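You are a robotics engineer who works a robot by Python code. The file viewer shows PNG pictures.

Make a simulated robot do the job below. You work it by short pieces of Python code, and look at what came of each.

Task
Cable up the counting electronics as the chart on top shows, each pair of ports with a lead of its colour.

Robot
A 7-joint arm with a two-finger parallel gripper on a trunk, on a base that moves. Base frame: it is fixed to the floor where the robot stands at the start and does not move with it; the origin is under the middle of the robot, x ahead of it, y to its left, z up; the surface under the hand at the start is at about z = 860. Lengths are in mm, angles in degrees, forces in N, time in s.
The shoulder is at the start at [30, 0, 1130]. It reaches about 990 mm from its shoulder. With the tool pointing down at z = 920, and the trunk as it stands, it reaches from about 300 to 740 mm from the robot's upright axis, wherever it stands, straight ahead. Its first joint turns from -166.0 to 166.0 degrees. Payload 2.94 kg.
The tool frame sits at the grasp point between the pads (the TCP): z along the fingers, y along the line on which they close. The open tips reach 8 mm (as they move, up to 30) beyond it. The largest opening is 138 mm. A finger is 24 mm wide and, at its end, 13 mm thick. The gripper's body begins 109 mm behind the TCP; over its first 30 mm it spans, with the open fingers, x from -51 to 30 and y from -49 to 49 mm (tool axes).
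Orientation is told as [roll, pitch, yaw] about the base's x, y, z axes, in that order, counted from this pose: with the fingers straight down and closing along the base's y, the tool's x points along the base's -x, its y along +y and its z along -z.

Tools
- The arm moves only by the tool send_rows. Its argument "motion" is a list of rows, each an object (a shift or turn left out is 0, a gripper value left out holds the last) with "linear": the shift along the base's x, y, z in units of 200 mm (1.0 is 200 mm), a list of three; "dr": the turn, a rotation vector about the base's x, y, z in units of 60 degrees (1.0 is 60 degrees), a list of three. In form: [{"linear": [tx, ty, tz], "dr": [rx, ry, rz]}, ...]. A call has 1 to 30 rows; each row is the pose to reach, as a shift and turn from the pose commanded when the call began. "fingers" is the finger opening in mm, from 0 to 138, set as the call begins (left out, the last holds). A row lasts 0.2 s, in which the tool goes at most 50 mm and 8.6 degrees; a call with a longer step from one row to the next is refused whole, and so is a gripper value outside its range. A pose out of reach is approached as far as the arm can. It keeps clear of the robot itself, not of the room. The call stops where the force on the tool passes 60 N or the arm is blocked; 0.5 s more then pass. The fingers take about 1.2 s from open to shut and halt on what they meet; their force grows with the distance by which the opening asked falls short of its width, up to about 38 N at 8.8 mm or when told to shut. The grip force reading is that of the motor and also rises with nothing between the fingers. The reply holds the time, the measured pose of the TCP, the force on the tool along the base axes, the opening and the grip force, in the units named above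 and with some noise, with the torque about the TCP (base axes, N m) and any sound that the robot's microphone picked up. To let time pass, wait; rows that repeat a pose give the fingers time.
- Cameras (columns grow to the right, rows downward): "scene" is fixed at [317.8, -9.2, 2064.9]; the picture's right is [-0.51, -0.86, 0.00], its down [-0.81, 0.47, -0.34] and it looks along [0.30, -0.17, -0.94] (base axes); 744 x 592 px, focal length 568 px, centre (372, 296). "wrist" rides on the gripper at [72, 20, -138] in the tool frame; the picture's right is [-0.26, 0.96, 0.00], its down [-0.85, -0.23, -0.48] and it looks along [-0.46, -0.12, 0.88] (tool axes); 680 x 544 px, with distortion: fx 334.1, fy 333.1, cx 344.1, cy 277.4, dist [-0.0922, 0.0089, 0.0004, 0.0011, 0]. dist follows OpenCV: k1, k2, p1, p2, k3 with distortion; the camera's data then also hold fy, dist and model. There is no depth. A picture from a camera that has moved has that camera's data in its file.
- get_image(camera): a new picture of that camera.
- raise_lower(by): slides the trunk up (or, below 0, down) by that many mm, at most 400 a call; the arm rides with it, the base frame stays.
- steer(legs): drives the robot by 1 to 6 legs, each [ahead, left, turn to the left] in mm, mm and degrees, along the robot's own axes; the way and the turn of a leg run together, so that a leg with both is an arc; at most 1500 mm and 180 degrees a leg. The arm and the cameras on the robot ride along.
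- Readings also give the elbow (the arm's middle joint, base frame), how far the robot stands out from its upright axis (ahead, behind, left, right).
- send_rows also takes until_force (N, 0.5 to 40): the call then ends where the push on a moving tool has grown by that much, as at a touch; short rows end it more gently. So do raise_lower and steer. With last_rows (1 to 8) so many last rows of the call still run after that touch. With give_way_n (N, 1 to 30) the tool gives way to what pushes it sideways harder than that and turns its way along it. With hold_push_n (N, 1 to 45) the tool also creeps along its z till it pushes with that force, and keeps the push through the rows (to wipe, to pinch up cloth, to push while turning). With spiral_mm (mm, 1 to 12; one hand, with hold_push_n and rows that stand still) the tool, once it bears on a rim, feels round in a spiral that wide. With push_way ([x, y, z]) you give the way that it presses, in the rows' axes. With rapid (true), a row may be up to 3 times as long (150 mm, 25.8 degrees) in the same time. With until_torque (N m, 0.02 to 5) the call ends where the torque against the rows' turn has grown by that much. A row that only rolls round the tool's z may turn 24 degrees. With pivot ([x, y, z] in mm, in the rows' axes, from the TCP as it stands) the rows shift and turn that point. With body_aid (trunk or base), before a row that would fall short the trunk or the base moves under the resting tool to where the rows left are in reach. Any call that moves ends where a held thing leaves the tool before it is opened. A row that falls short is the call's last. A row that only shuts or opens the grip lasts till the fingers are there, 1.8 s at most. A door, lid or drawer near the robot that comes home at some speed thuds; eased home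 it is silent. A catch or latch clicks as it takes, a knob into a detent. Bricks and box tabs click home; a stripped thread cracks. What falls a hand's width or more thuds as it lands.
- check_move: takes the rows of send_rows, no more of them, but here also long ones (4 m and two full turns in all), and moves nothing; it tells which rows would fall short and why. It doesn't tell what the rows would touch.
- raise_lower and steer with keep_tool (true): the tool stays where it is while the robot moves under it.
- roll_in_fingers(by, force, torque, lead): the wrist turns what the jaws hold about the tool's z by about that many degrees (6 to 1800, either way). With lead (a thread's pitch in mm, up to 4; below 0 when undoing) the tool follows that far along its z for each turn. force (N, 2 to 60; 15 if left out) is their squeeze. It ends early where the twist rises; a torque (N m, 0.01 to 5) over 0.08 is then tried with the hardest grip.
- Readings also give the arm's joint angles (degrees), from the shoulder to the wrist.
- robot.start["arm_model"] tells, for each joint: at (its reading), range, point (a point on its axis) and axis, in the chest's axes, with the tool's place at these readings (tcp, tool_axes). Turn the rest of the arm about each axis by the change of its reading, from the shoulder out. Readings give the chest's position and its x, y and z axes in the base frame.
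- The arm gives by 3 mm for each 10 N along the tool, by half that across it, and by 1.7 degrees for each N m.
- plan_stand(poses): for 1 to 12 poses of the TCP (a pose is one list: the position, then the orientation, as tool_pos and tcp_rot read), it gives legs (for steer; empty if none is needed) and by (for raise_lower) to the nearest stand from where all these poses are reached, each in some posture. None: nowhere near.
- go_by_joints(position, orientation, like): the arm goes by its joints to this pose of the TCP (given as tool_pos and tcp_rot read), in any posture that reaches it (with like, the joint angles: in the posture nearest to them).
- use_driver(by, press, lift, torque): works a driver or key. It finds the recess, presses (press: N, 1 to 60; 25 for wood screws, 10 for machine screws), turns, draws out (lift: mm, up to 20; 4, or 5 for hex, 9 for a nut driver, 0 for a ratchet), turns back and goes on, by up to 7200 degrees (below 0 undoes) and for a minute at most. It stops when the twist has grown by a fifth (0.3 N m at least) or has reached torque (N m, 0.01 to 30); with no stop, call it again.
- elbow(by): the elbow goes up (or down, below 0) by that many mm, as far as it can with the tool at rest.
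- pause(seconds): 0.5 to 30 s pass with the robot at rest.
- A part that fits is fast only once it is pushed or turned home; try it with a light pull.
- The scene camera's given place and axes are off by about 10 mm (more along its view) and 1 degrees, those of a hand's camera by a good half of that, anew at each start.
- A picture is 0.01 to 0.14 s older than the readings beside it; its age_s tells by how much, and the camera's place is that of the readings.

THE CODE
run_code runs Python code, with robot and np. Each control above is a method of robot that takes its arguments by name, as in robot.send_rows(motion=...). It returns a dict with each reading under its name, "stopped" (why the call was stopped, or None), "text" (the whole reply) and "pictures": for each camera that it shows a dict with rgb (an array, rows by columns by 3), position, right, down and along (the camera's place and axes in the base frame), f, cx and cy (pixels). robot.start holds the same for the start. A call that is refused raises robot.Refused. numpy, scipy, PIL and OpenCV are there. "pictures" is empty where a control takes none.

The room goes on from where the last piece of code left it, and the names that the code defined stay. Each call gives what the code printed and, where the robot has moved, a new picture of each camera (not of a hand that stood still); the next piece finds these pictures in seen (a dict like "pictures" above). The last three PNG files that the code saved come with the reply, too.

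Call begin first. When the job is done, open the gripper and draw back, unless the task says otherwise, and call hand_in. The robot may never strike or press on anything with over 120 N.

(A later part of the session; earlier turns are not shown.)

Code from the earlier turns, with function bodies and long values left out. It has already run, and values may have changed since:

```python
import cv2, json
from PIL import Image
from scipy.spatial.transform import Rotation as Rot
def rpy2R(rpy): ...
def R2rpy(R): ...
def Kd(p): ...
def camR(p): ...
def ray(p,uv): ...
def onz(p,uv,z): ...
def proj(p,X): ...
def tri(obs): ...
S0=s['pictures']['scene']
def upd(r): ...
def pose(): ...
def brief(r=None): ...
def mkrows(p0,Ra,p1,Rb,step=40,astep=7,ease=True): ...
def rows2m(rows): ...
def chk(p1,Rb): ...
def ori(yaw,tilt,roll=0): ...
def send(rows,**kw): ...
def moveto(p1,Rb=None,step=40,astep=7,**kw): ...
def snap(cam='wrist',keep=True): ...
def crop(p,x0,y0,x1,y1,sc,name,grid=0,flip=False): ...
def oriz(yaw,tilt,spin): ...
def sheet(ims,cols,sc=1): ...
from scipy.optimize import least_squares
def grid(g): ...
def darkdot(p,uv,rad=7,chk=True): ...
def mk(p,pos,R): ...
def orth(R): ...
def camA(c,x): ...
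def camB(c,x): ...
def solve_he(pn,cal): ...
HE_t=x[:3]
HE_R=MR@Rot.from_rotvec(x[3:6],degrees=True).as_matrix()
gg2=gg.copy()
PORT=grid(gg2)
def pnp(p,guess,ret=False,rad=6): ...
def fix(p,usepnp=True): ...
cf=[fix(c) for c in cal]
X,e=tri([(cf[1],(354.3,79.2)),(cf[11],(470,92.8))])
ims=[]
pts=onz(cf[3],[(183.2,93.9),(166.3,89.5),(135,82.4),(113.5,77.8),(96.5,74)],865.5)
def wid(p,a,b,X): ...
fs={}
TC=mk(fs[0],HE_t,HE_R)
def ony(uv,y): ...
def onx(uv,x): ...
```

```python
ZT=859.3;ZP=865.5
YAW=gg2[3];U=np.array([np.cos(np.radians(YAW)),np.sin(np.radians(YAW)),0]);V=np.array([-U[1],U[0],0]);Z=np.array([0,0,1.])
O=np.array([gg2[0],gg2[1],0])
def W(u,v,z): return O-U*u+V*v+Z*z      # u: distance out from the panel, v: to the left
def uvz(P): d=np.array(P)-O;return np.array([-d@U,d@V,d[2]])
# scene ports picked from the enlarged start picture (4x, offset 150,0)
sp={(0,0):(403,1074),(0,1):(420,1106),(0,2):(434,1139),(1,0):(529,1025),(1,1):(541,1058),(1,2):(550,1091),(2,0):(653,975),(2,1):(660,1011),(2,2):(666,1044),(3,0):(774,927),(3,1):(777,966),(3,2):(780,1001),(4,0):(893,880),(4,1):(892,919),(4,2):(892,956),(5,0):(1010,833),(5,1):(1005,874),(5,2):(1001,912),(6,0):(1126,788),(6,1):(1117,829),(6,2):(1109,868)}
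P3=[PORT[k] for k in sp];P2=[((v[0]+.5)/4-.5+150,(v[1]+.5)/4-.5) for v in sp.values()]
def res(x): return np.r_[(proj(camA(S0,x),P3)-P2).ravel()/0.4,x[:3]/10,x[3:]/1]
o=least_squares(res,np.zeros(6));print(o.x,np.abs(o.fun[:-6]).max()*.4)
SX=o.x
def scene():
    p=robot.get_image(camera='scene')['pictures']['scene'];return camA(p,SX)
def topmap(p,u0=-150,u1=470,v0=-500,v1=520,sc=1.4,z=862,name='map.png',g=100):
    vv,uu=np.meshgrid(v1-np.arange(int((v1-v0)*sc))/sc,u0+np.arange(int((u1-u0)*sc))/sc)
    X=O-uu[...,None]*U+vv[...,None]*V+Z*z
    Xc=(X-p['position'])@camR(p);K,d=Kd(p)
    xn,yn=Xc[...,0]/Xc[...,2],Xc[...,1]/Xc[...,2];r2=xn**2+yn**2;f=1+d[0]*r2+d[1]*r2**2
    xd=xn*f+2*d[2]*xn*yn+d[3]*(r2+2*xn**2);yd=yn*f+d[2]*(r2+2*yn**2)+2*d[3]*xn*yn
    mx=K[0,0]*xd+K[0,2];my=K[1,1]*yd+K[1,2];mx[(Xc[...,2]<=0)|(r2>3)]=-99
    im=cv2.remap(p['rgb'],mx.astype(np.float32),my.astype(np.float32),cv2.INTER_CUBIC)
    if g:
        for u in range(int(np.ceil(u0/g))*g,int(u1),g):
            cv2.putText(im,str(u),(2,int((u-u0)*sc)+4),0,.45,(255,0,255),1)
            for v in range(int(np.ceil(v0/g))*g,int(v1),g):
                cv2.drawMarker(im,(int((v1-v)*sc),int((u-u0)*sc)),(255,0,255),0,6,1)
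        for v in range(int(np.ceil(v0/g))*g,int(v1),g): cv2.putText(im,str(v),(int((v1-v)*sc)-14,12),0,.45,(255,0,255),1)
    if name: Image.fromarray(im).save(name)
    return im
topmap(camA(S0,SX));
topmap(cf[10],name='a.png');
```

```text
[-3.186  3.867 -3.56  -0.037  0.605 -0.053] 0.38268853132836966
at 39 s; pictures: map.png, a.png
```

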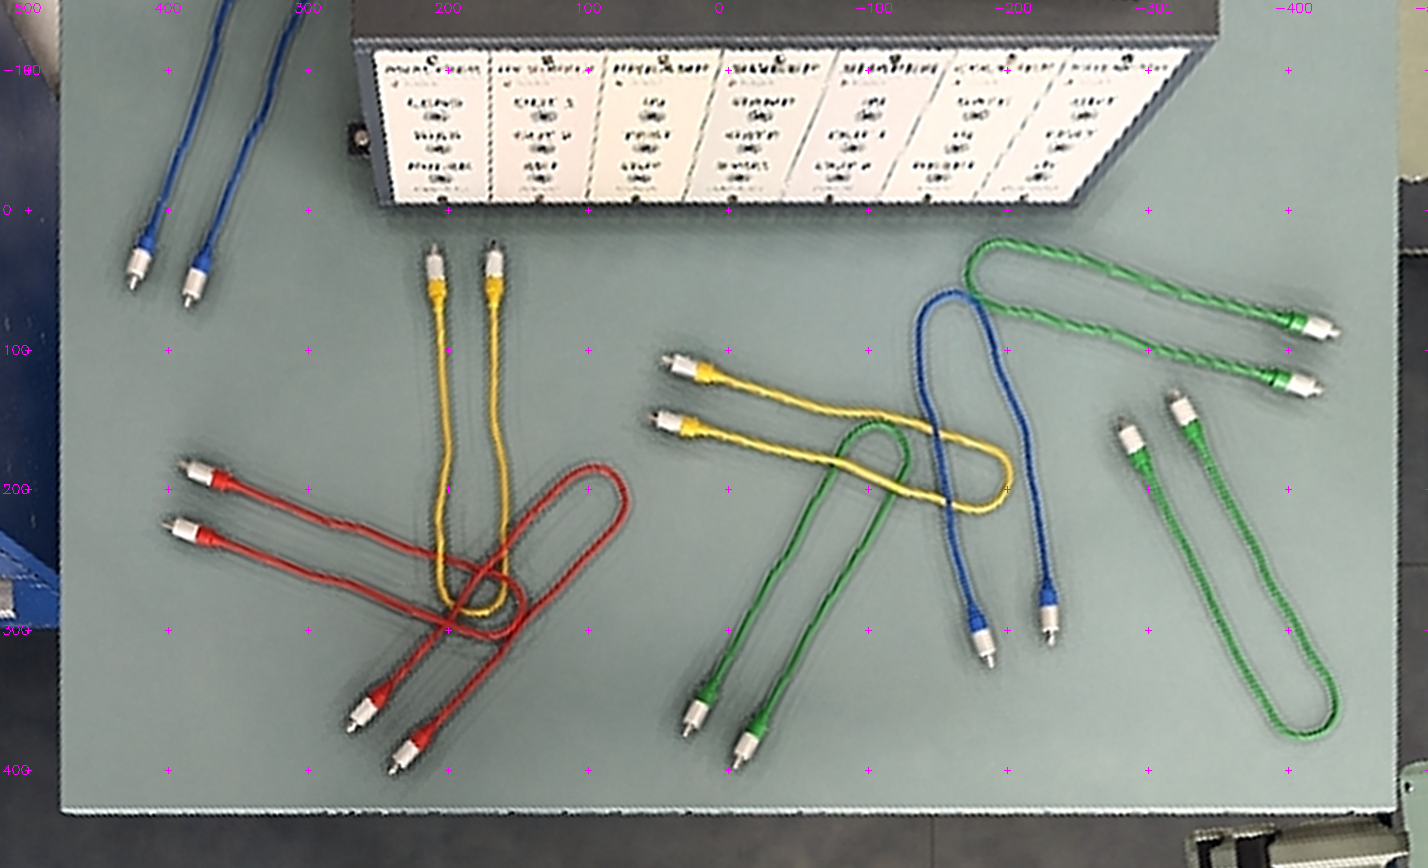

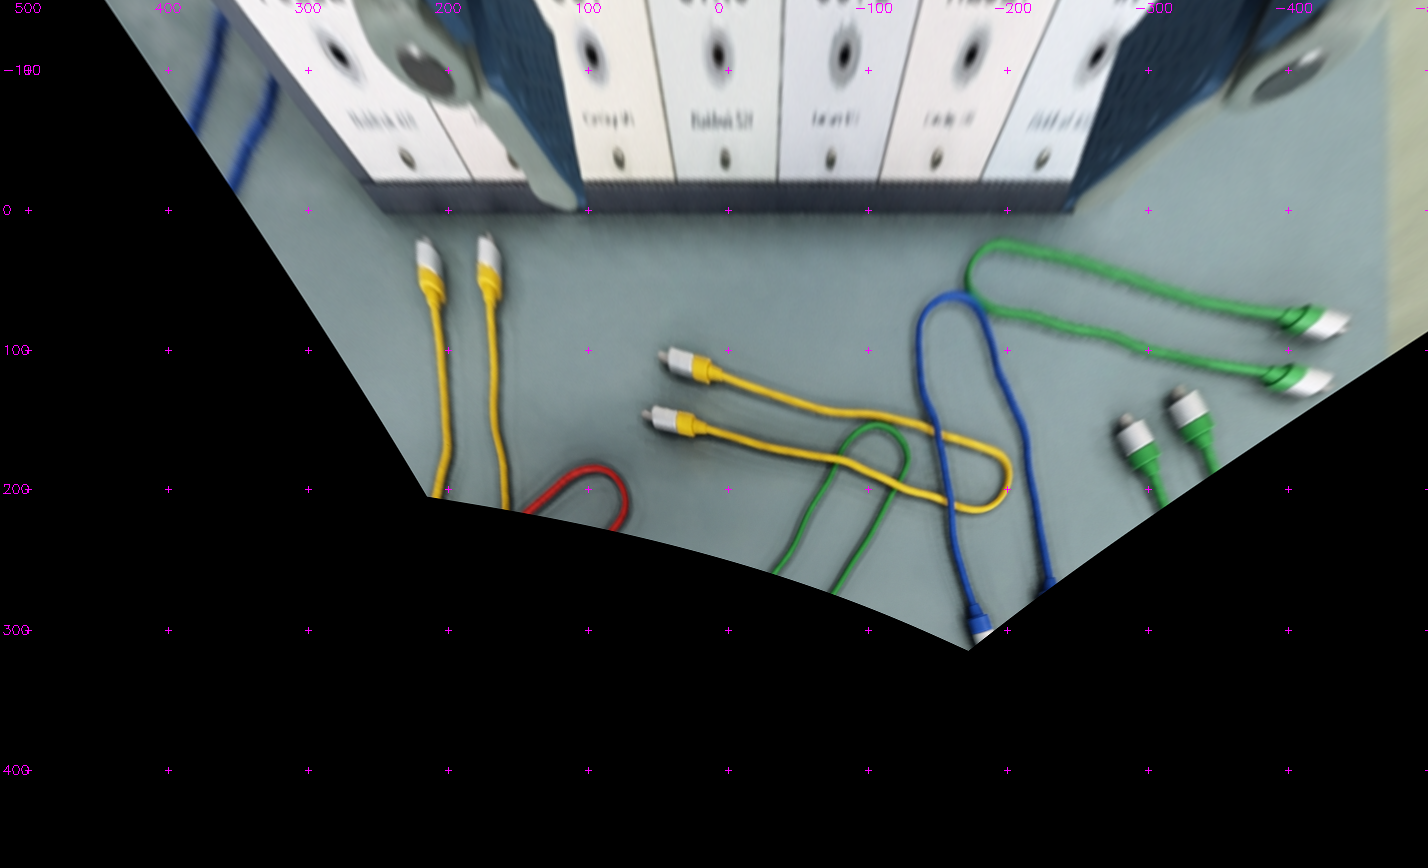

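```python
from scipy.optimize import minimize
# parts: (s0,s1,r0,r1,label) s = mm behind the tip
PARTS=[(0,1.5,1.6,2.5,1),(1.5,9.4,2.5,2.5,1),(9.4,26.4,6.0,6.0,2),(26.4,37.8,6.25,6.25,3),(37.8,46.6,4.3,2.9,3),(46.6,54,2.1,2.1,3)]
ANG=np.linspace(0,2*np.pi,24,endpoint=False)
def fproj(p,X):
    Xc=(X-p['position'])@camR(p);K,d=Kd(p)
    xn,yn=Xc[...,0]/Xc[...,2],Xc[...,1]/Xc[...,2];r2=xn**2+yn**2;f=1+d[0]*r2+d[1]*r2**2
    return np.stack([K[0,0]*(xn*f+2*d[2]*xn*yn+d[3]*(r2+2*xn**2))+K[0,2],K[1,1]*(yn*f+d[2]*(r2+2*yn**2)+2*d[3]*xn*yn)+K[1,2]],-1)
def hulls(p,T,a):
    e1=np.cross(a,[0.01,0.02,1]);e1/=np.linalg.norm(e1);e2=np.cross(a,e1);C=np.outer(np.cos(ANG),e1)+np.outer(np.sin(ANG),e2)
    sc=(T-p['position'])@a   # s of the camera's foot point
    out=[]
    for s0,s1,r0,r1,l in PARTS:
        uv=fproj(p,np.vstack([T-a*s0+C*r0,T-a*s1+C*r1]))
        out.append((max(s0-sc,sc-s1,0),l,cv2.convexHull(uv.astype(np.float32))[:,0]))
    return sorted(out,key=lambda t:-t[0])
def render(p,T,a,box,ss=4):
    x0,y0,x1,y1=box;im=np.zeros(((y1-y0)*ss,(x1-x0)*ss),np.uint8)
    for d,l,h in hulls(p,T,a):
        cv2.fillConvexPoly(im,np.round(((h-[x0,y0]+.5)*ss-.5)*16).astype(np.int32),l,8,4)
    return [cv2.resize((im==l).astype(np.float32),(x1-x0,y1-y0),interpolation=cv2.INTER_AREA) for l in (1,2,3)]
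def feats(rgb,col):
    f=rgb.astype(np.float32);r,g,b=f[...,0],f[...,1],f[...,2];mx=f.max(2)+15
    if col=='y': c=(np.minimum(r,g)-b)/mx;c=(c-0.15)/0.25
    if col=='r': c=(r-np.maximum(g,b))/mx;c=(c-0.12)/0.3
    if col=='g': c=(g-np.maximum(r,b))/mx;c=(c-0.08)/0.2
    if col=='b': c=(b-np.maximum(r,g))/mx;c=(c-0.12)/0.2*np.clip(((b-g)/(g-r+8)-0.7)/0.5,0,1)
    c=np.clip(c,0,1)
    bg=np.median(f.min(2));m=np.clip((f.min(2)-bg-15)/35,0,1)*(1-c)
    return c,m
def pbox(p,T,a,mar):
    h=np.vstack([x[2] for x in hulls(p,T,a)]);H,Wd=p['rgb'].shape[:2]
    return [int(max(0,h[:,0].min()-mar)),int(max(0,h[:,1].min()-mar)),int(min(Wd,h[:,0].max()+mar)),int(min(H,h[:,1].max()+mar))]
def dirv(yaw,pitch=0):
    y,q=np.radians([yaw,pitch]);return np.array([np.cos(y)*np.cos(q),np.sin(y)*np.cos(q),np.sin(q)])
def fitplug(ps,M,yaw,col,free=False,search=8):
    # M: point 26.4 behind the tip (metal/colour edge)
    if isinstance(ps,dict): ps=[ps]
    M=np.array(M,float);D=[]
    for p in ps:
        box=pbox(p,M+dirv(yaw)*26.4,dirv(yaw),14+search*p['f']/np.linalg.norm(M-p['position']))
        D.append((p,box)+feats(p['rgb'][box[1]:box[3],box[0]:box[2]],col))
    def un(x):
        a=dirv(yaw+x[2]*3,x[4]*3 if len(x)>3 else 0);return M+[x[0],x[1],x[3] if len(x)>3 else 0]+a*26.4,a
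    def cost(x,ss=4):
        T,a=un(x);s_=0
        for p,box,c,m in D:
            n,mm,cc=render(p,T,a,box,ss)
            s_+=-(cc*(2*c-1)).sum()-0.7*(mm*(2*m-0.8-c)).sum()+(n*c).sum()
        return s_
    g=np.arange(-search,search+.1,2.7) if search else [0]
    cand=sorted([(cost([i,j,k],1),i,j,k) for i in g for j in g for k in (-3,0,3)])[:2]
    best=None
    for c in cand:
        x0=np.array(c[1:],float)
        if free: x0=np.r_[x0,0,0]
        for st in (1.5,0.5):
            o=minimize(cost,x0,method='Nelder-Mead',options=dict(initial_simplex=np.vstack([x0,x0+st*np.eye(len(x0))]),xatol=.03,fatol=.05));x0=o.x
        if best is None or o.fun<best.fun: best=o
    T,a=un(best.x);ar=sum(sum(k.sum()*w for k,w in zip(render(p,T,a,box),(0,.84,1))) for p,box,c,m in D)
    return dict(T=T,a=a,M=T-a*26.4,yaw=np.degrees(np.arctan2(a[1],a[0])),pitch=np.degrees(np.arcsin(a[2])),q=-best.fun/ar)
def overlay(p,T,a,half=55,sc=5,flip=True,extra=None):
    u=fproj(p,T-a*24);x0,y0=int(np.clip(u[0]-half,0,p['rgb'].shape[1]-2*half)),int(np.clip(u[1]-half,0,p['rgb'].shape[0]-2*half))
    c=crop(p,x0,y0,x0+2*half,y0+2*half,sc,None).copy()
    for d,l,h in hulls(p,T,a):
        cv2.polylines(c,[np.round(((h-[x0,y0]+.5)*sc-.5)*16).astype(np.int32)],True,(255,0,255),1,cv2.LINE_AA,4)
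    if extra is not None:
        for e in extra: cv2.drawMarker(c,tuple(np.round((fproj(p,e)-[x0,y0]+.5)*sc).astype(int).tolist()),(0,255,255),0,10,1)
    return np.ascontiguousarray(c[::-1,::-1]) if flip else c
import time
ims=[]
for k in (0,1,2,3,9,11):
    t=time.time();f=fitplug(cf[k],[688,-192,ZP],70,'y');print(k,f['M'],round(f['yaw'],1),round(f['q'],2),round(time.time()-t,2));ims.append(overlay(cf[k],f['T'],f['a'],sc=4))
print(fitplug([cf[k] for k in (0,1,2,3,9,11)],f['M'],f['yaw'],'y',free=True,search=0))
Image.fromarray(sheet(ims,3)).save('a.png')
```

```text
0 [ 685.273 -195.357  865.5  ] 64.5 0.85 0.38
1 [ 685.171 -194.975  865.5  ] 65.2 0.83 0.63
2 [ 685.527 -194.752  865.5  ] 63.6 0.72 0.41
3 [ 685.315 -194.738  865.5  ] 64.7 0.81 0.58
9 [ 684.829 -195.672  865.5  ] 65.7 0.9 0.35
11 [ 685.063 -195.335  865.5  ] 66.0 0.88 0.52
{'T': array([ 697.041, -171.458,  864.354]), 'a': array([ 0.435,  0.9  , -0.021]), 'M': array([ 685.57 , -195.229,  864.905]), 'yaw': np.float64(64.23856668222778), 'pitch': np.float64(-1.1967934587858677), 'q': np.float64(0.8529919666499602)}
at 39 s; pictures: a.png
```

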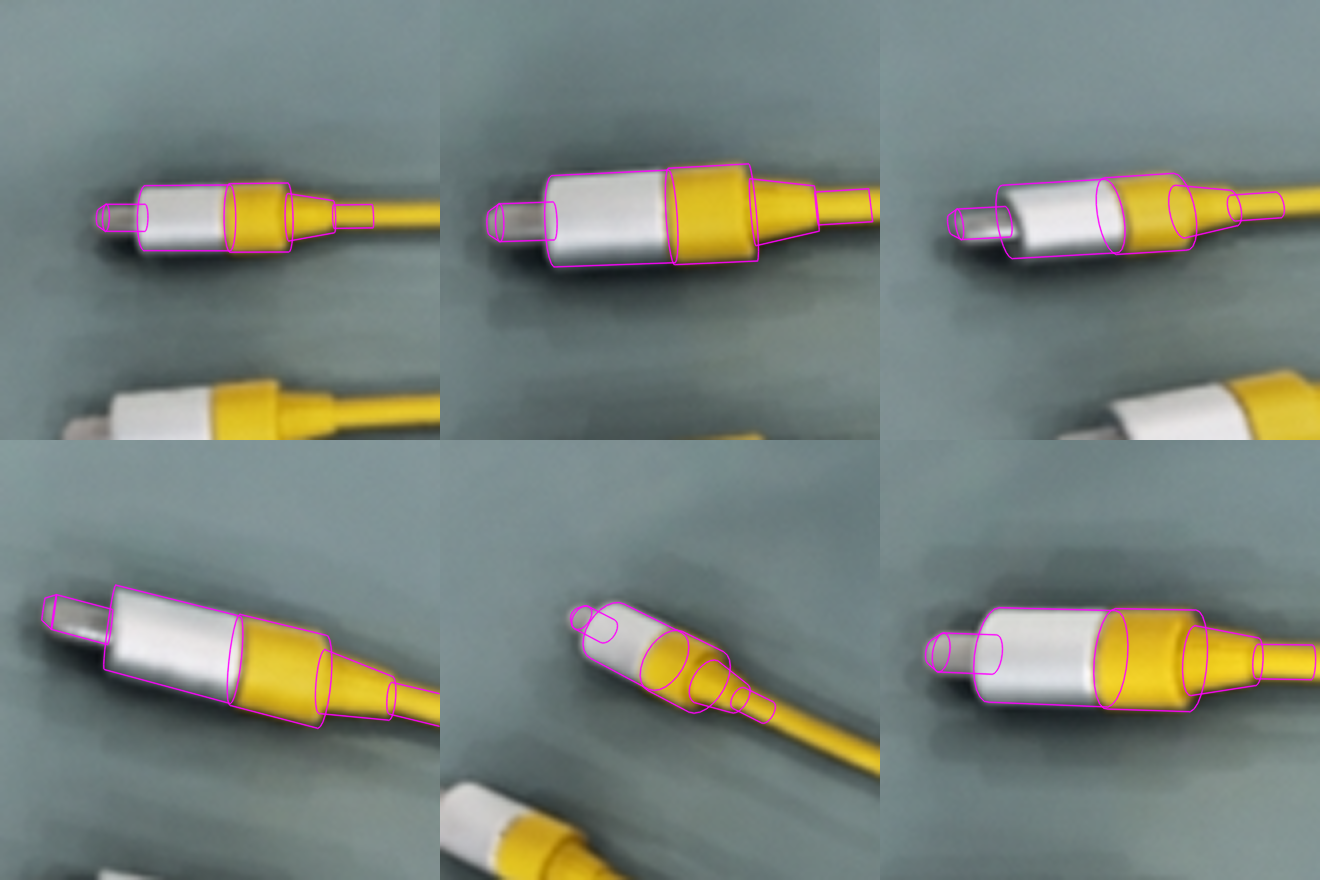

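```python
TILT=30
CL=np.array([12.,0,30.])
Z3=np.zeros(3)
def hold(n=2,**kw): return send([(Z3,Z3)]*n,**kw)
def rel(d,step=20,rv=Z3,**kw):
    d=np.array(d,float);rv=np.array(rv,float);n=int(max(1,np.ceil(np.linalg.norm(d)/step),np.ceil(np.linalg.norm(rv)/7)))
    return send([(d*(i+1)/n,rv*(i+1)/n) for i in range(n)],**kw)
def look(): 
    return fix(snap(keep=False))
R=ori(YAW,TILT)
moveto(W(70,70,ZT+60)-R@CL,R,fingers=30)
moveto(W(70,70,ZT+10)-R@CL,R,step=15)
q=look();print('corner',uvz(q['Tp']+q['TR']@CL),q['npnp'],q['Tp']-q['tp'])
r=rel([0,0,-14],step=1,until_force=2);print(r['text'])
r=upd(robot.pause(seconds=0.6));brief()
q=look();print('corner',uvz(q['Tp']+q['TR']@CL),q['npnp'],q['Tp']-q['tp'])
```

```text
corner [ 71.312  70.018 865.958] 11 [ 0.504 -0.65  -0.539]
STOPPED: stopped in row 10: the force on the tool changed by as much as was asked; the commanded pose now lies on the row's line, as far along as the tool got
t: 43.7
tool_pos: [729.9, -152.0, 891.3]
tcp_rot: [0.1, -29.8, -6.3]
wrist_force: [0.4, -0.9, -0.7]
torque: [-0.01, -0.01, 0.0]
gripper_width: 30.0
grasp_force: 0.1
joint angles: [-7.6, 44.1, -0.6, 93.7, -14.2, 13.0, 20.3]
elbow: [335.4, -138.7, 1361.3]
joints allow a turn about the tool's z of: [220.0, -230.0]
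trunk travel left (down, up): [-350.0, 104.0]
robot x, y, heading: [29.5, -141.8, -6.6]
stands out: [722.0, 283.0, 283.0, 283.0]
chest position: [30.8, -141.0, 1130.2]
chest axes: [[0.9939, -0.1104, 0.0001], [0.1104, 0.9939, 0.0], [-0.0001, 0.0, 1.0]]
stopped in row 10: the force on the tool changed by as much as was asked; the commanded pose now lies on the row's line, as far along as the tool got
t 44.3 pos [729.9, -152.0, 891.3] rot [0.1, -29.8, -6.3] F [-0.8, 0.7, 0.3] T [-0.03, 0.01, 0.04] w 30.0 gf 0.0 
   q [-7.6, 44.1, -0.6, 93.7, -14.2, 12.9, 20.3] el [335.4, -138.7, 1361.3] stopped: None
corner [ 71.136  70.822 859.656] 11 [ 0.344 -0.361  0.355]
at 44 s; pictures: scene, wrist
```

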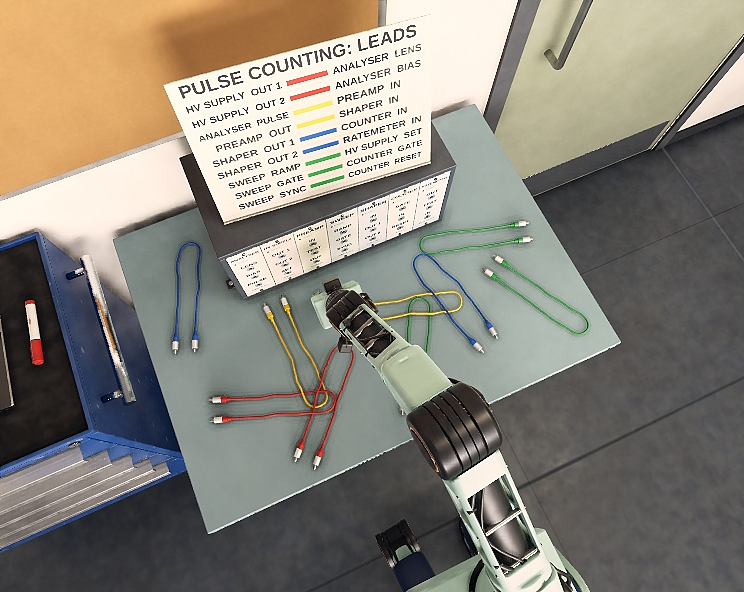

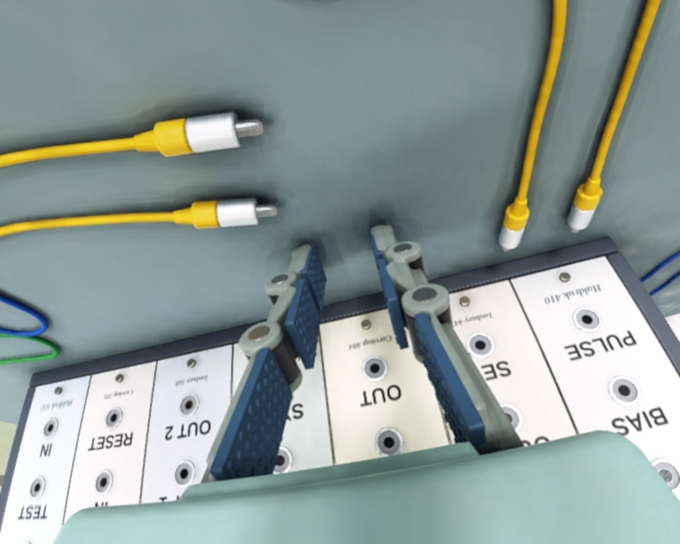

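```python
def force(t=0.6):
    r=upd(robot.pause(seconds=t));return np.array(r['wrist_force'])
for i in range(3):
    rel([0,0,-0.5]);F=force();q=look();print(F,uvz(q['Tp']+q['TR']@CL),q['Tp']-q['tp'])
    if F[2]>6: break
rel([0,0,4]);hold(2,fingers=12)
F=force();q=look();print('w12',F,uvz(q['Tp']+q['TR']@CL))
rel([0,0,-1.5])
for i in range(7):
    rel([0,0,-0.5]);F=force();q=look();print(F,uvz(q['Tp']+q['TR']@CL),q['Tp']-q['tp'])
    if F[2]>4: break
r=rel([0,0,60]);brief();force();brief()
```

```text
[0.2 0.1 2.1] [ 71.063  70.83  859.575] [ 0.369 -0.344  0.367]
[ 1.1 -0.5  2.4] [ 71.066  70.816 859.571] [ 0.355 -0.358  0.362]
[ 0.  -0.6  3.3] [ 71.066  70.835 859.53 ] [ 0.322 -0.334  0.316]
w12 [ 0.2 -0.2 -0.3] [ 71.215  70.399 861.731]
[-0.3 -0.4  0.1] [ 71.155  70.38  859.824] [-1.031  0.85   0.091]
[0.3 0.5 0.5] [ 71.164  70.373 859.828] [-1.039  0.843  0.096]
[ 0.1 -0.5  0.1] [ 71.146  70.393 858.799] [ 0.077 -0.635 -0.234]
[ 0.4 -0.4  1. ] [ 71.141  70.408 858.438] [ 0.067 -0.639 -0.197]
[ 0.  -0.7  1.1] [ 71.112  70.411 858.408] [ 0.081 -0.636 -0.229]
[0.5 0.5 2.5] [ 71.13   70.411 858.402] [ 0.046 -0.631 -0.238]
[0.8 0.1 3. ] [ 71.126  70.418 858.404] [ 0.05  -0.624 -0.236]
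t 57.6 pos [728.9, -152.9, 947.7] rot [0.0, -30.1, -6.2] F [0.0, 0.0, 0.2] T [0.0, 0.01, 0.0] w 12.1 gf 0.0 
   q [-6.5, 38.2, 1.0, 93.5, -13.5, 18.9, 18.7] el [311.9, -144.6, 1391.0] stopped: None
t 58.2 pos [729.1, -153.1, 947.7] rot [-0.1, -30.2, -6.2] F [-0.2, 0.0, -0.4] T [0.0, 0.01, -0.01] w 12.1 gf 0.1 
   q [-6.5, 38.2, 1.0, 93.5, -13.5, 18.8, 18.7] el [311.9, -144.6, 1391.0] stopped: None
at 58 s; pictures: scene, wrist
```

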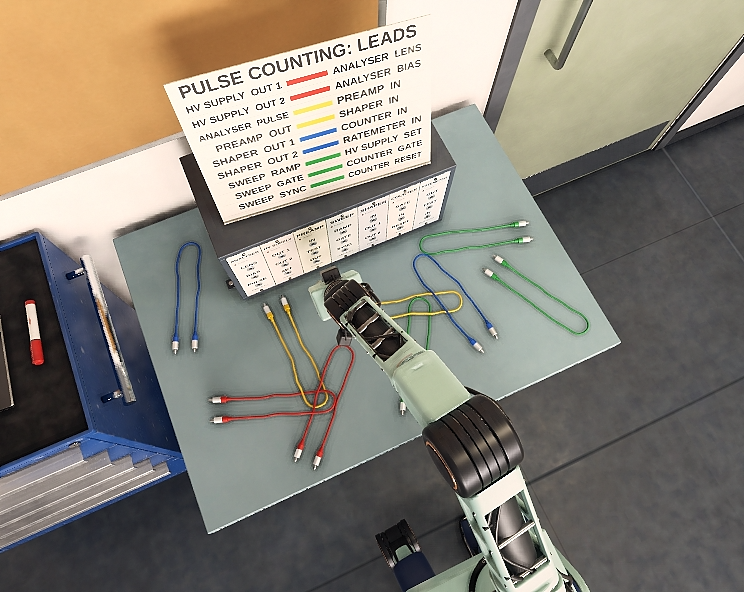

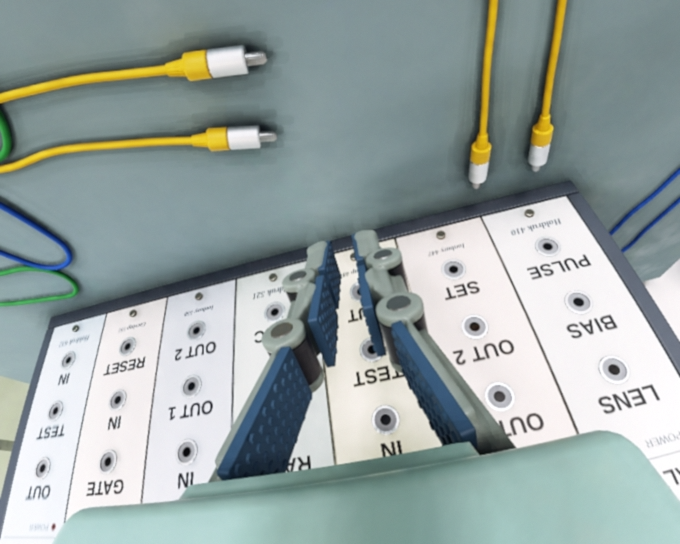

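```python
ST={'yaw':YAW}
def yt(R):
    y=R[:,1];yaw=np.degrees(np.arctan2(-y[0],y[1]));yaw+=360*np.round((ST['yaw']-yaw)/360)
    z=R[:,2];return yaw,np.degrees(np.arctan2(z@dirv(yaw),-z[2]))
def plan(way,step=35,astep=7,ref=CL):
    # way: list of (point of ref in base, yaw, tilt)
    p0,Ra=pose();y0,t0=yt(Ra);c0=p0+Ra@ref;out=[]
    for c1,y1,t1 in way:
        c1=np.array(c1,float)
        n=int(max(1,np.ceil(np.linalg.norm(c1-c0)/step),np.ceil(np.hypot(y1-y0,t1-t0)/astep)))
        for i in range(1,n+1):
            f=i/n;y=y0+(y1-y0)*f;R=ori(y,t0+(t1-t0)*f);out.append((c0+(c1-c0)*f-R@ref,R,y))
        c0,y0,t0=c1,y1,t1
    return out
def torows(pl,p0,Ra): return [(P-p0,Rot.from_matrix(R@Ra.T).as_rotvec(degrees=True)) for P,R,y in pl]
def check(way,ref=CL):
    pl=plan(way,70,14,ref);p0,Ra=pose()
    if len(pl)>30: pl=plan(way,140,28,ref)
    return robot.check_move(motion=rows2m(torows(pl,p0,Ra)))['text']
def go(way,step=35,astep=7,ref=CL,settle=True,**kw):
    pl=plan(way,step,astep,ref);p0,Ra=pose()
    while pl:
        n=0
        while n<min(len(pl),28) and Rot.from_matrix(pl[n][1]@Ra.T).magnitude()<np.radians(165): n+=1
        ch,pl=pl[:n],pl[n:];rows=torows(ch,p0,Ra)
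        if not pl and settle: rows+=[rows[-1]]*2
        r=send(rows,**kw);ST['yaw']=ch[-1][2]
        if r['stopped']: raise RuntimeError(r['text'])
        p0,Ra=ch[-1][:2]
        e=np.linalg.norm(pose()[0]-p0)
        if e>10: raise RuntimeError('off by %.1f\n'%e+r['text'])
    return r
BACK=34.0
def corner(T,yaw,dz=0): c=T-dirv(yaw)*BACK;return np.array([c[0],c[1],ZT+dz])
M=W(284,-229,ZP);yw=YAW-177;T=M+dirv(yw)*26.4
way=[(W(250,-200,ZT+150),YAW-60,20),(corner(T,yw,150),yw,TILT),(corner(T,yw,50),yw,TILT),(corner(T,yw,0),yw,TILT)]
print(check(way))
```

```text
every row is in reach
at 58 s; pictures: scene, wrist
```

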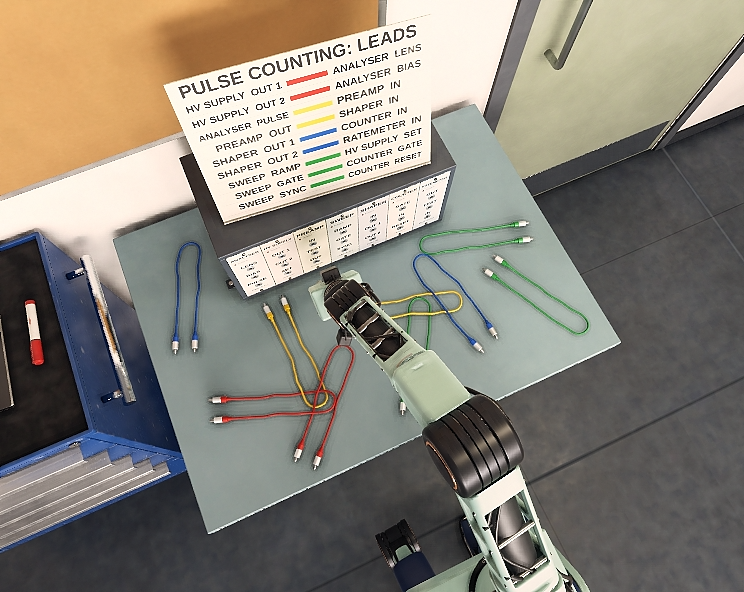

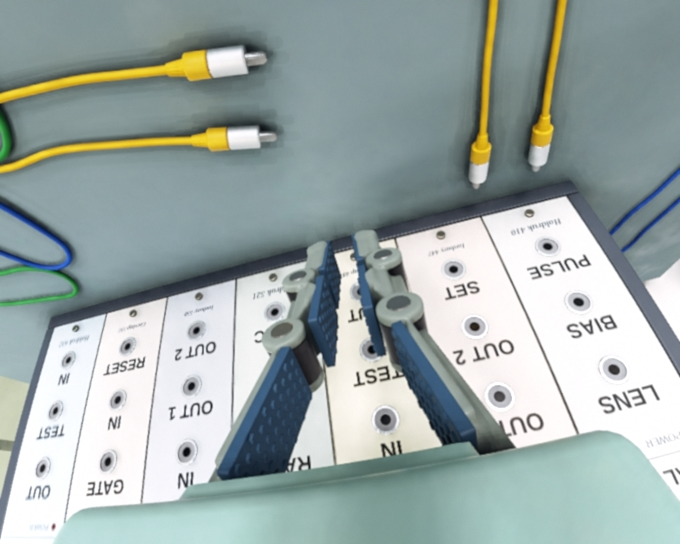

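```python
go(way[:3],fingers=28);brief()
q=look();f=fitplug(q,M,yw,'b');print(uvz(f['M']),f['yaw']-YAW,f['q'],q['npnp'])
Image.fromarray(overlay(q,f['T'],f['a'],sc=6)).save('a.png')
```

```text
t 65.1 pos [501.0, -426.9, 941.3] rot [0.0, -30.0, 176.5] F [0.0, -0.1, 0.0] T [0.03, -0.01, -0.01] w 28.4 gf 0.1 
   q [1.2, 62.3, -41.2, 60.3, 19.0, 92.8, 141.4] el [384.0, -211.1, 1274.9] stopped: None
[ 285.425 -227.4    865.5  ] 183.74409914452647 0.7122901376012158 0
at 65 s; pictures: scene, wrist, a.png
```

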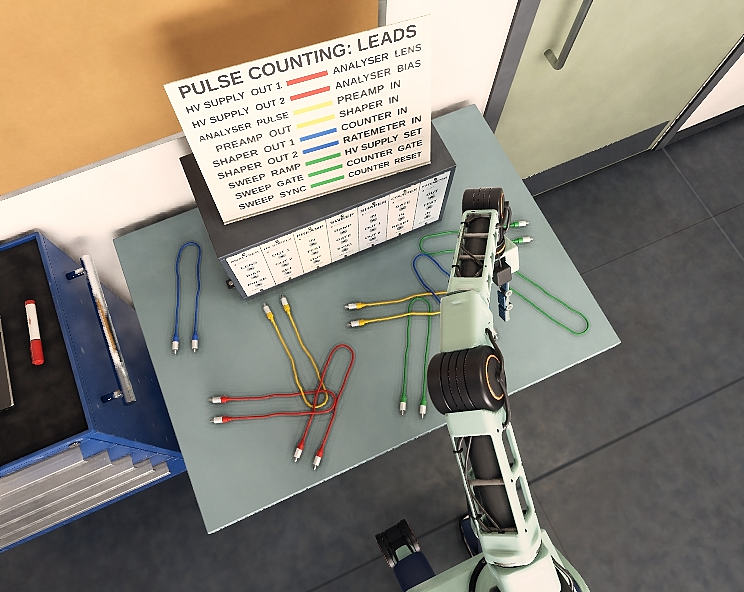

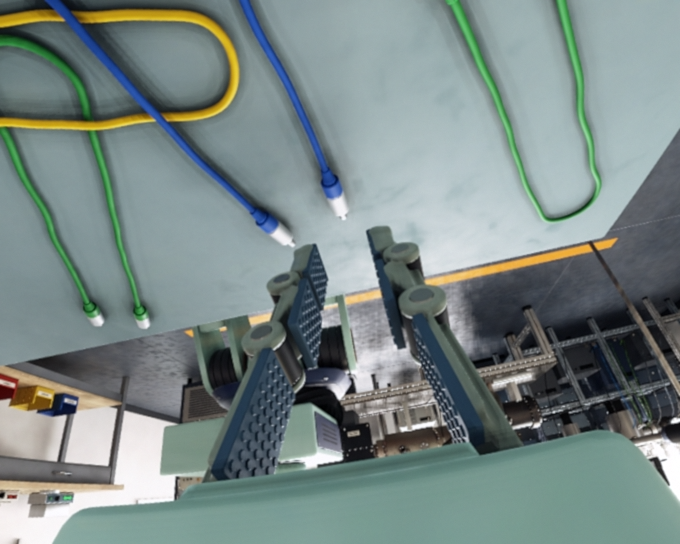

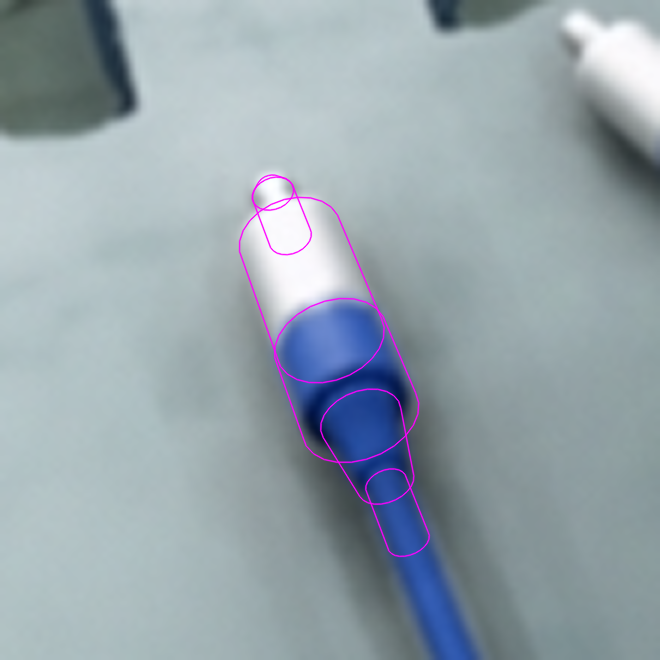

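```python
def unwrap(y,ref): return y+360*np.round((ref-y)/360)
def descend(f,tilt=TILT):
    yw=unwrap(f['yaw'],ST['yaw'])
    go([(corner(f['T'],yw,25),yw,tilt),(corner(f['T'],yw,9),yw,tilt)],step=15)
    p,R=pose();c=p+R@CL;d=corner(f['T'],yw,-3)-c
    n=12;rows=[(np.array([d[0]*min(1,(i+1)/3),d[1]*min(1,(i+1)/3),d[2]*(i+1)/n]),Z3) for i in range(n)]
    r=upd(robot.send_rows(motion=rows2m(rows),until_force=2.5))
    q=look();c=q['Tp']+q['TR']@CL
    print('touch' if r['stopped'] else 'no touch','corner err',c-corner(f['T'],yw,0),r['wrist_force'])
    return q
def inhand(q,T,a): return (T-q['Tp'])@q['TR'],a@q['TR']
q0=descend(f)
hold(3,fingers=0);brief()
q1=look();tT,ta=inhand(q1,f['T'],f['a']);print(tT,ta)
Image.fromarray(np.hstack([overlay(q0,f['T'],f['a'],sc=6),overlay(q1,f['T'],f['a'],sc=6)])).save('a.png')
```

```text
touch corner err [0.063 0.106 0.627] [0.7, 1.1, -0.2]
t 70.4 pos [500.6, -425.6, 891.9] rot [0.1, -30.1, 177.3] F [0.2, 0.0, 0.2] T [-0.02, 0.04, 0.03] w 11.9 gf 37.4 
   q [1.0, 65.7, -39.8, 62.3, 20.0, 87.5, 141.5] el [395.9, -208.9, 1253.1] stopped: None
[-20.174   0.095  42.209] [-0.865 -0.001  0.502]
at 70 s; pictures: scene, wrist, a.png
```

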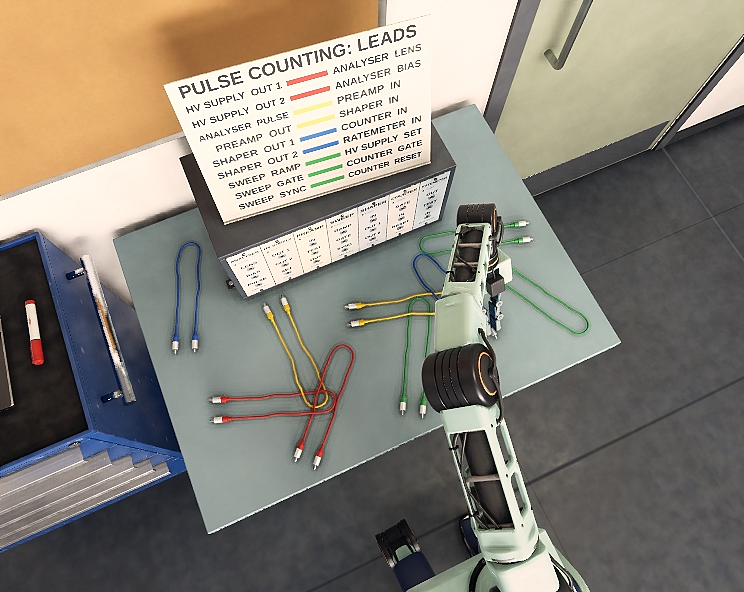

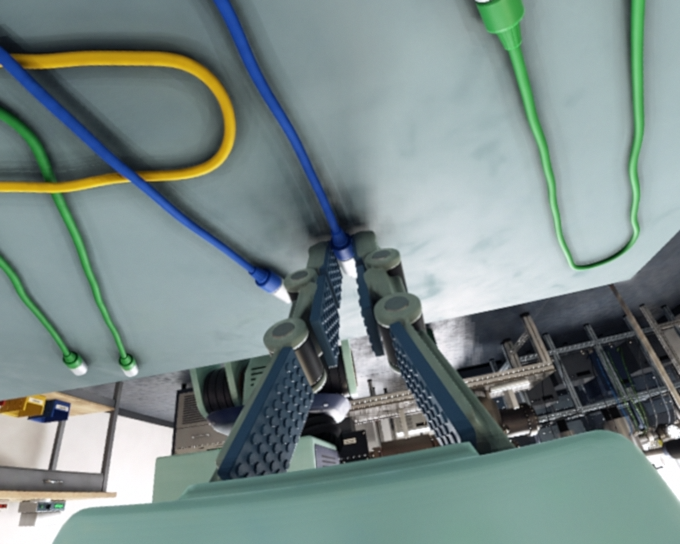

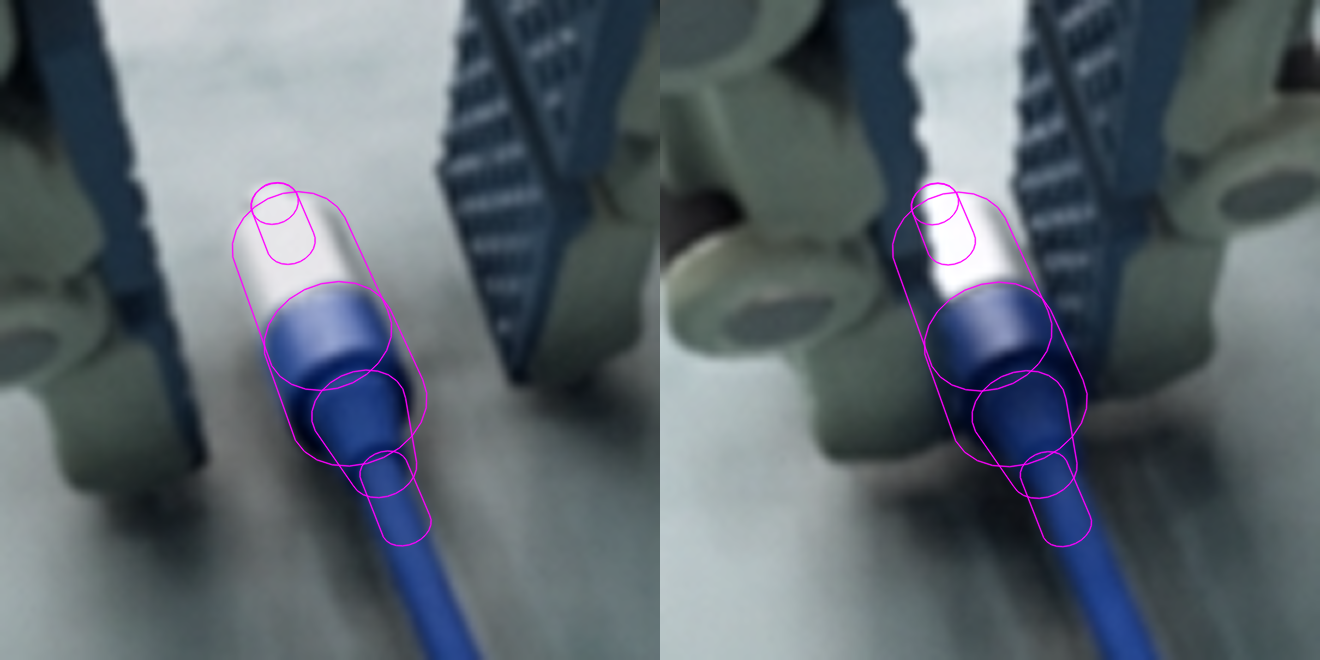

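```python
def cpos(): p,R=pose();return p+R@CL
c=uvz(cpos())
way=[(W(c[0],c[1],ZT+110),ST['yaw'],TILT),(W(240,-190,ZT+130),YAW-90,TILT),(W(170,-110,ZT+110),YAW,TILT)]
print(check(way));go(way,step=25,astep=6);brief()
q2=look()
def heldT(q): return q['Tp']+q['TR']@tT,q['TR']@ta
Image.fromarray(overlay(q2,*heldT(q2),sc=6)).save('a.png');topmap(scene());
```

```text
every row is in reach
t 78.7 pos [611.3, -320.4, 1000.5] rot [0.1, -29.8, -6.2] F [0.5, 0.3, -0.4] T [0.02, 0.01, -0.02] w 11.9 gf 37.9 
   q [32.3, 23.5, 21.2, 110.7, -2.2, 18.3, -13.2] el [203.1, -245.4, 1445.6] stopped: None
at 79 s; pictures: scene, wrist, a.png, map.png
```

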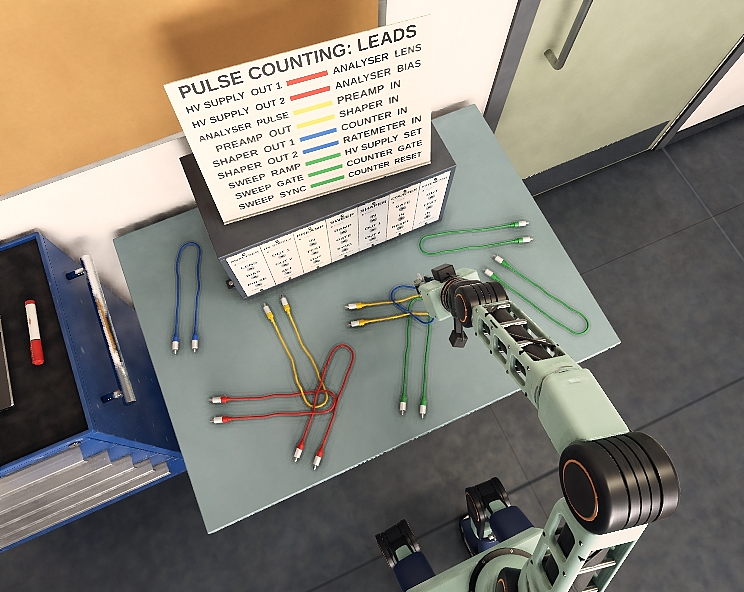

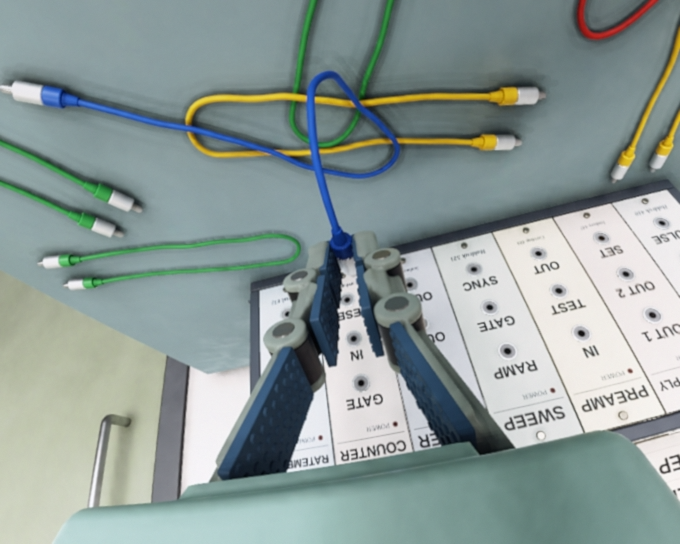

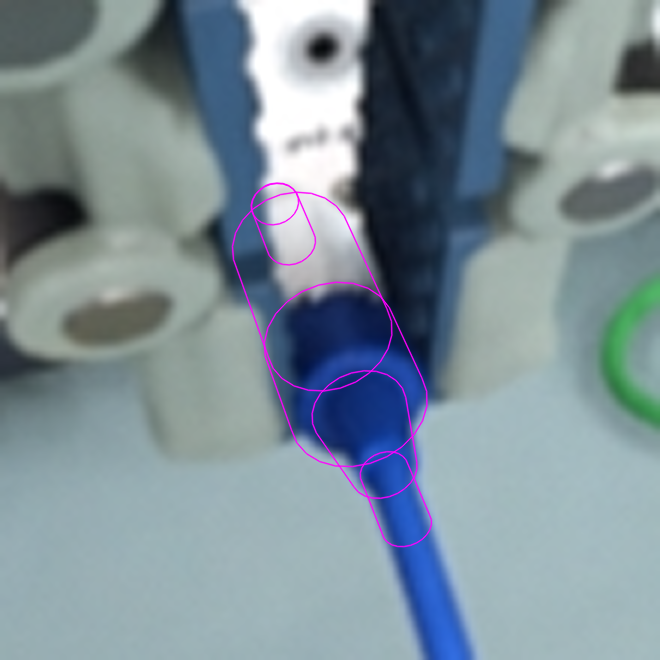

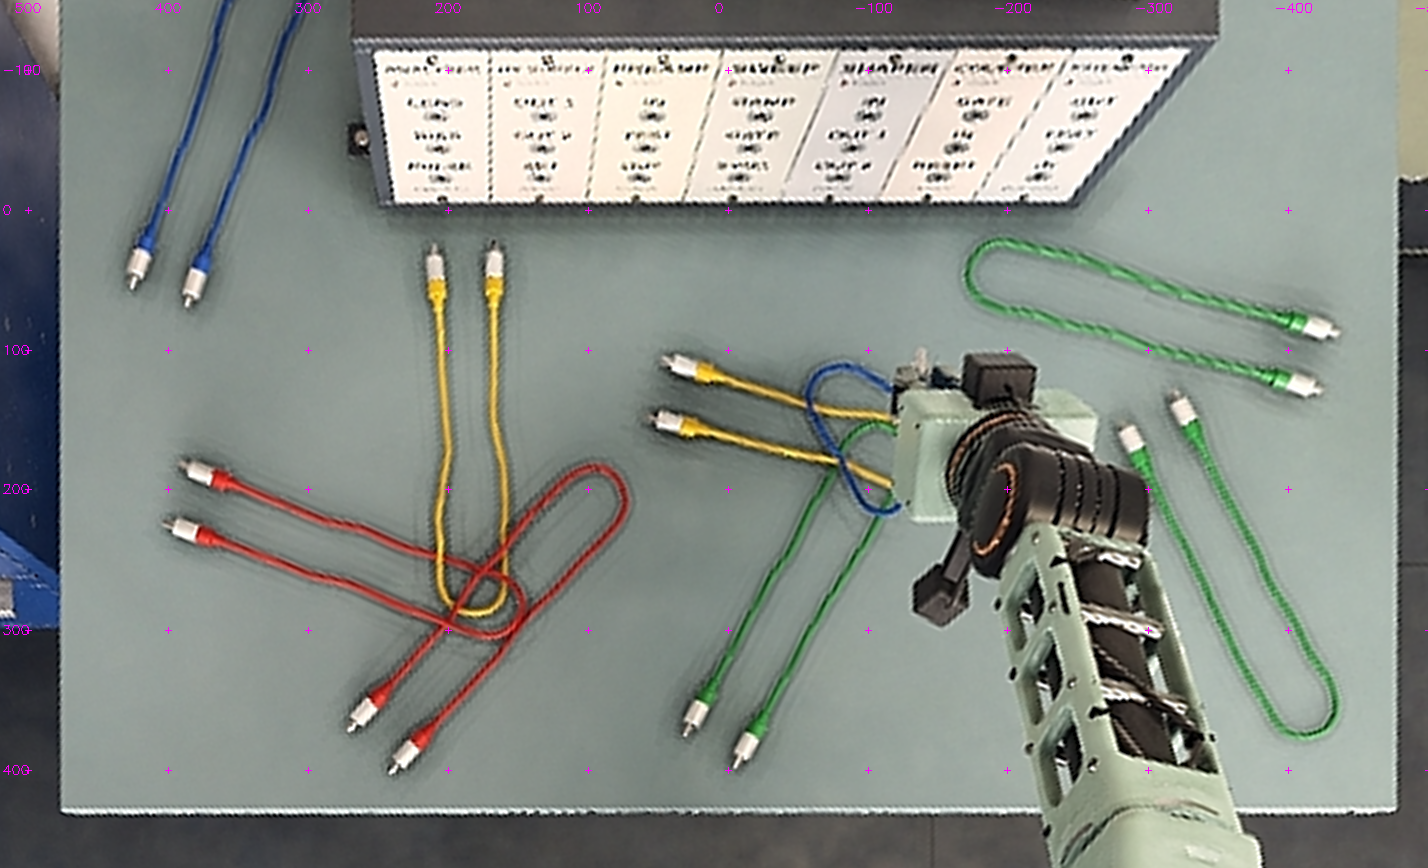

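```python
def dark_pose(v,u=110):
    # tip place from where the camera sees the rack's dark foot strip behind the pin
    R=ori(YAW,TILT);d=R@(tT-HE_t);k=u/(d@U)
    return W(u,v,ZT+5-k*d[2])
P=dark_pose(-68,100);print(uvz(P))
go([(P,YAW,TILT)],ref=tT,step=20)
q2=look();print(q2['npnp'])
T_,a_=heldT(q2)
u=fproj(q2,T_-a_*24)
Image.fromarray(np.hstack([overlay(q2,T_,a_,half=35,sc=10),crop(q2,int(u[0]-35),int(u[1]-35),int(u[0]-35)+70,int(u[1]-35)+70,10,None,flip=True)])).save('a.png')
```

```text
[100.    -68.    928.047]
11
at 80 s; pictures: scene, wrist, a.png
```

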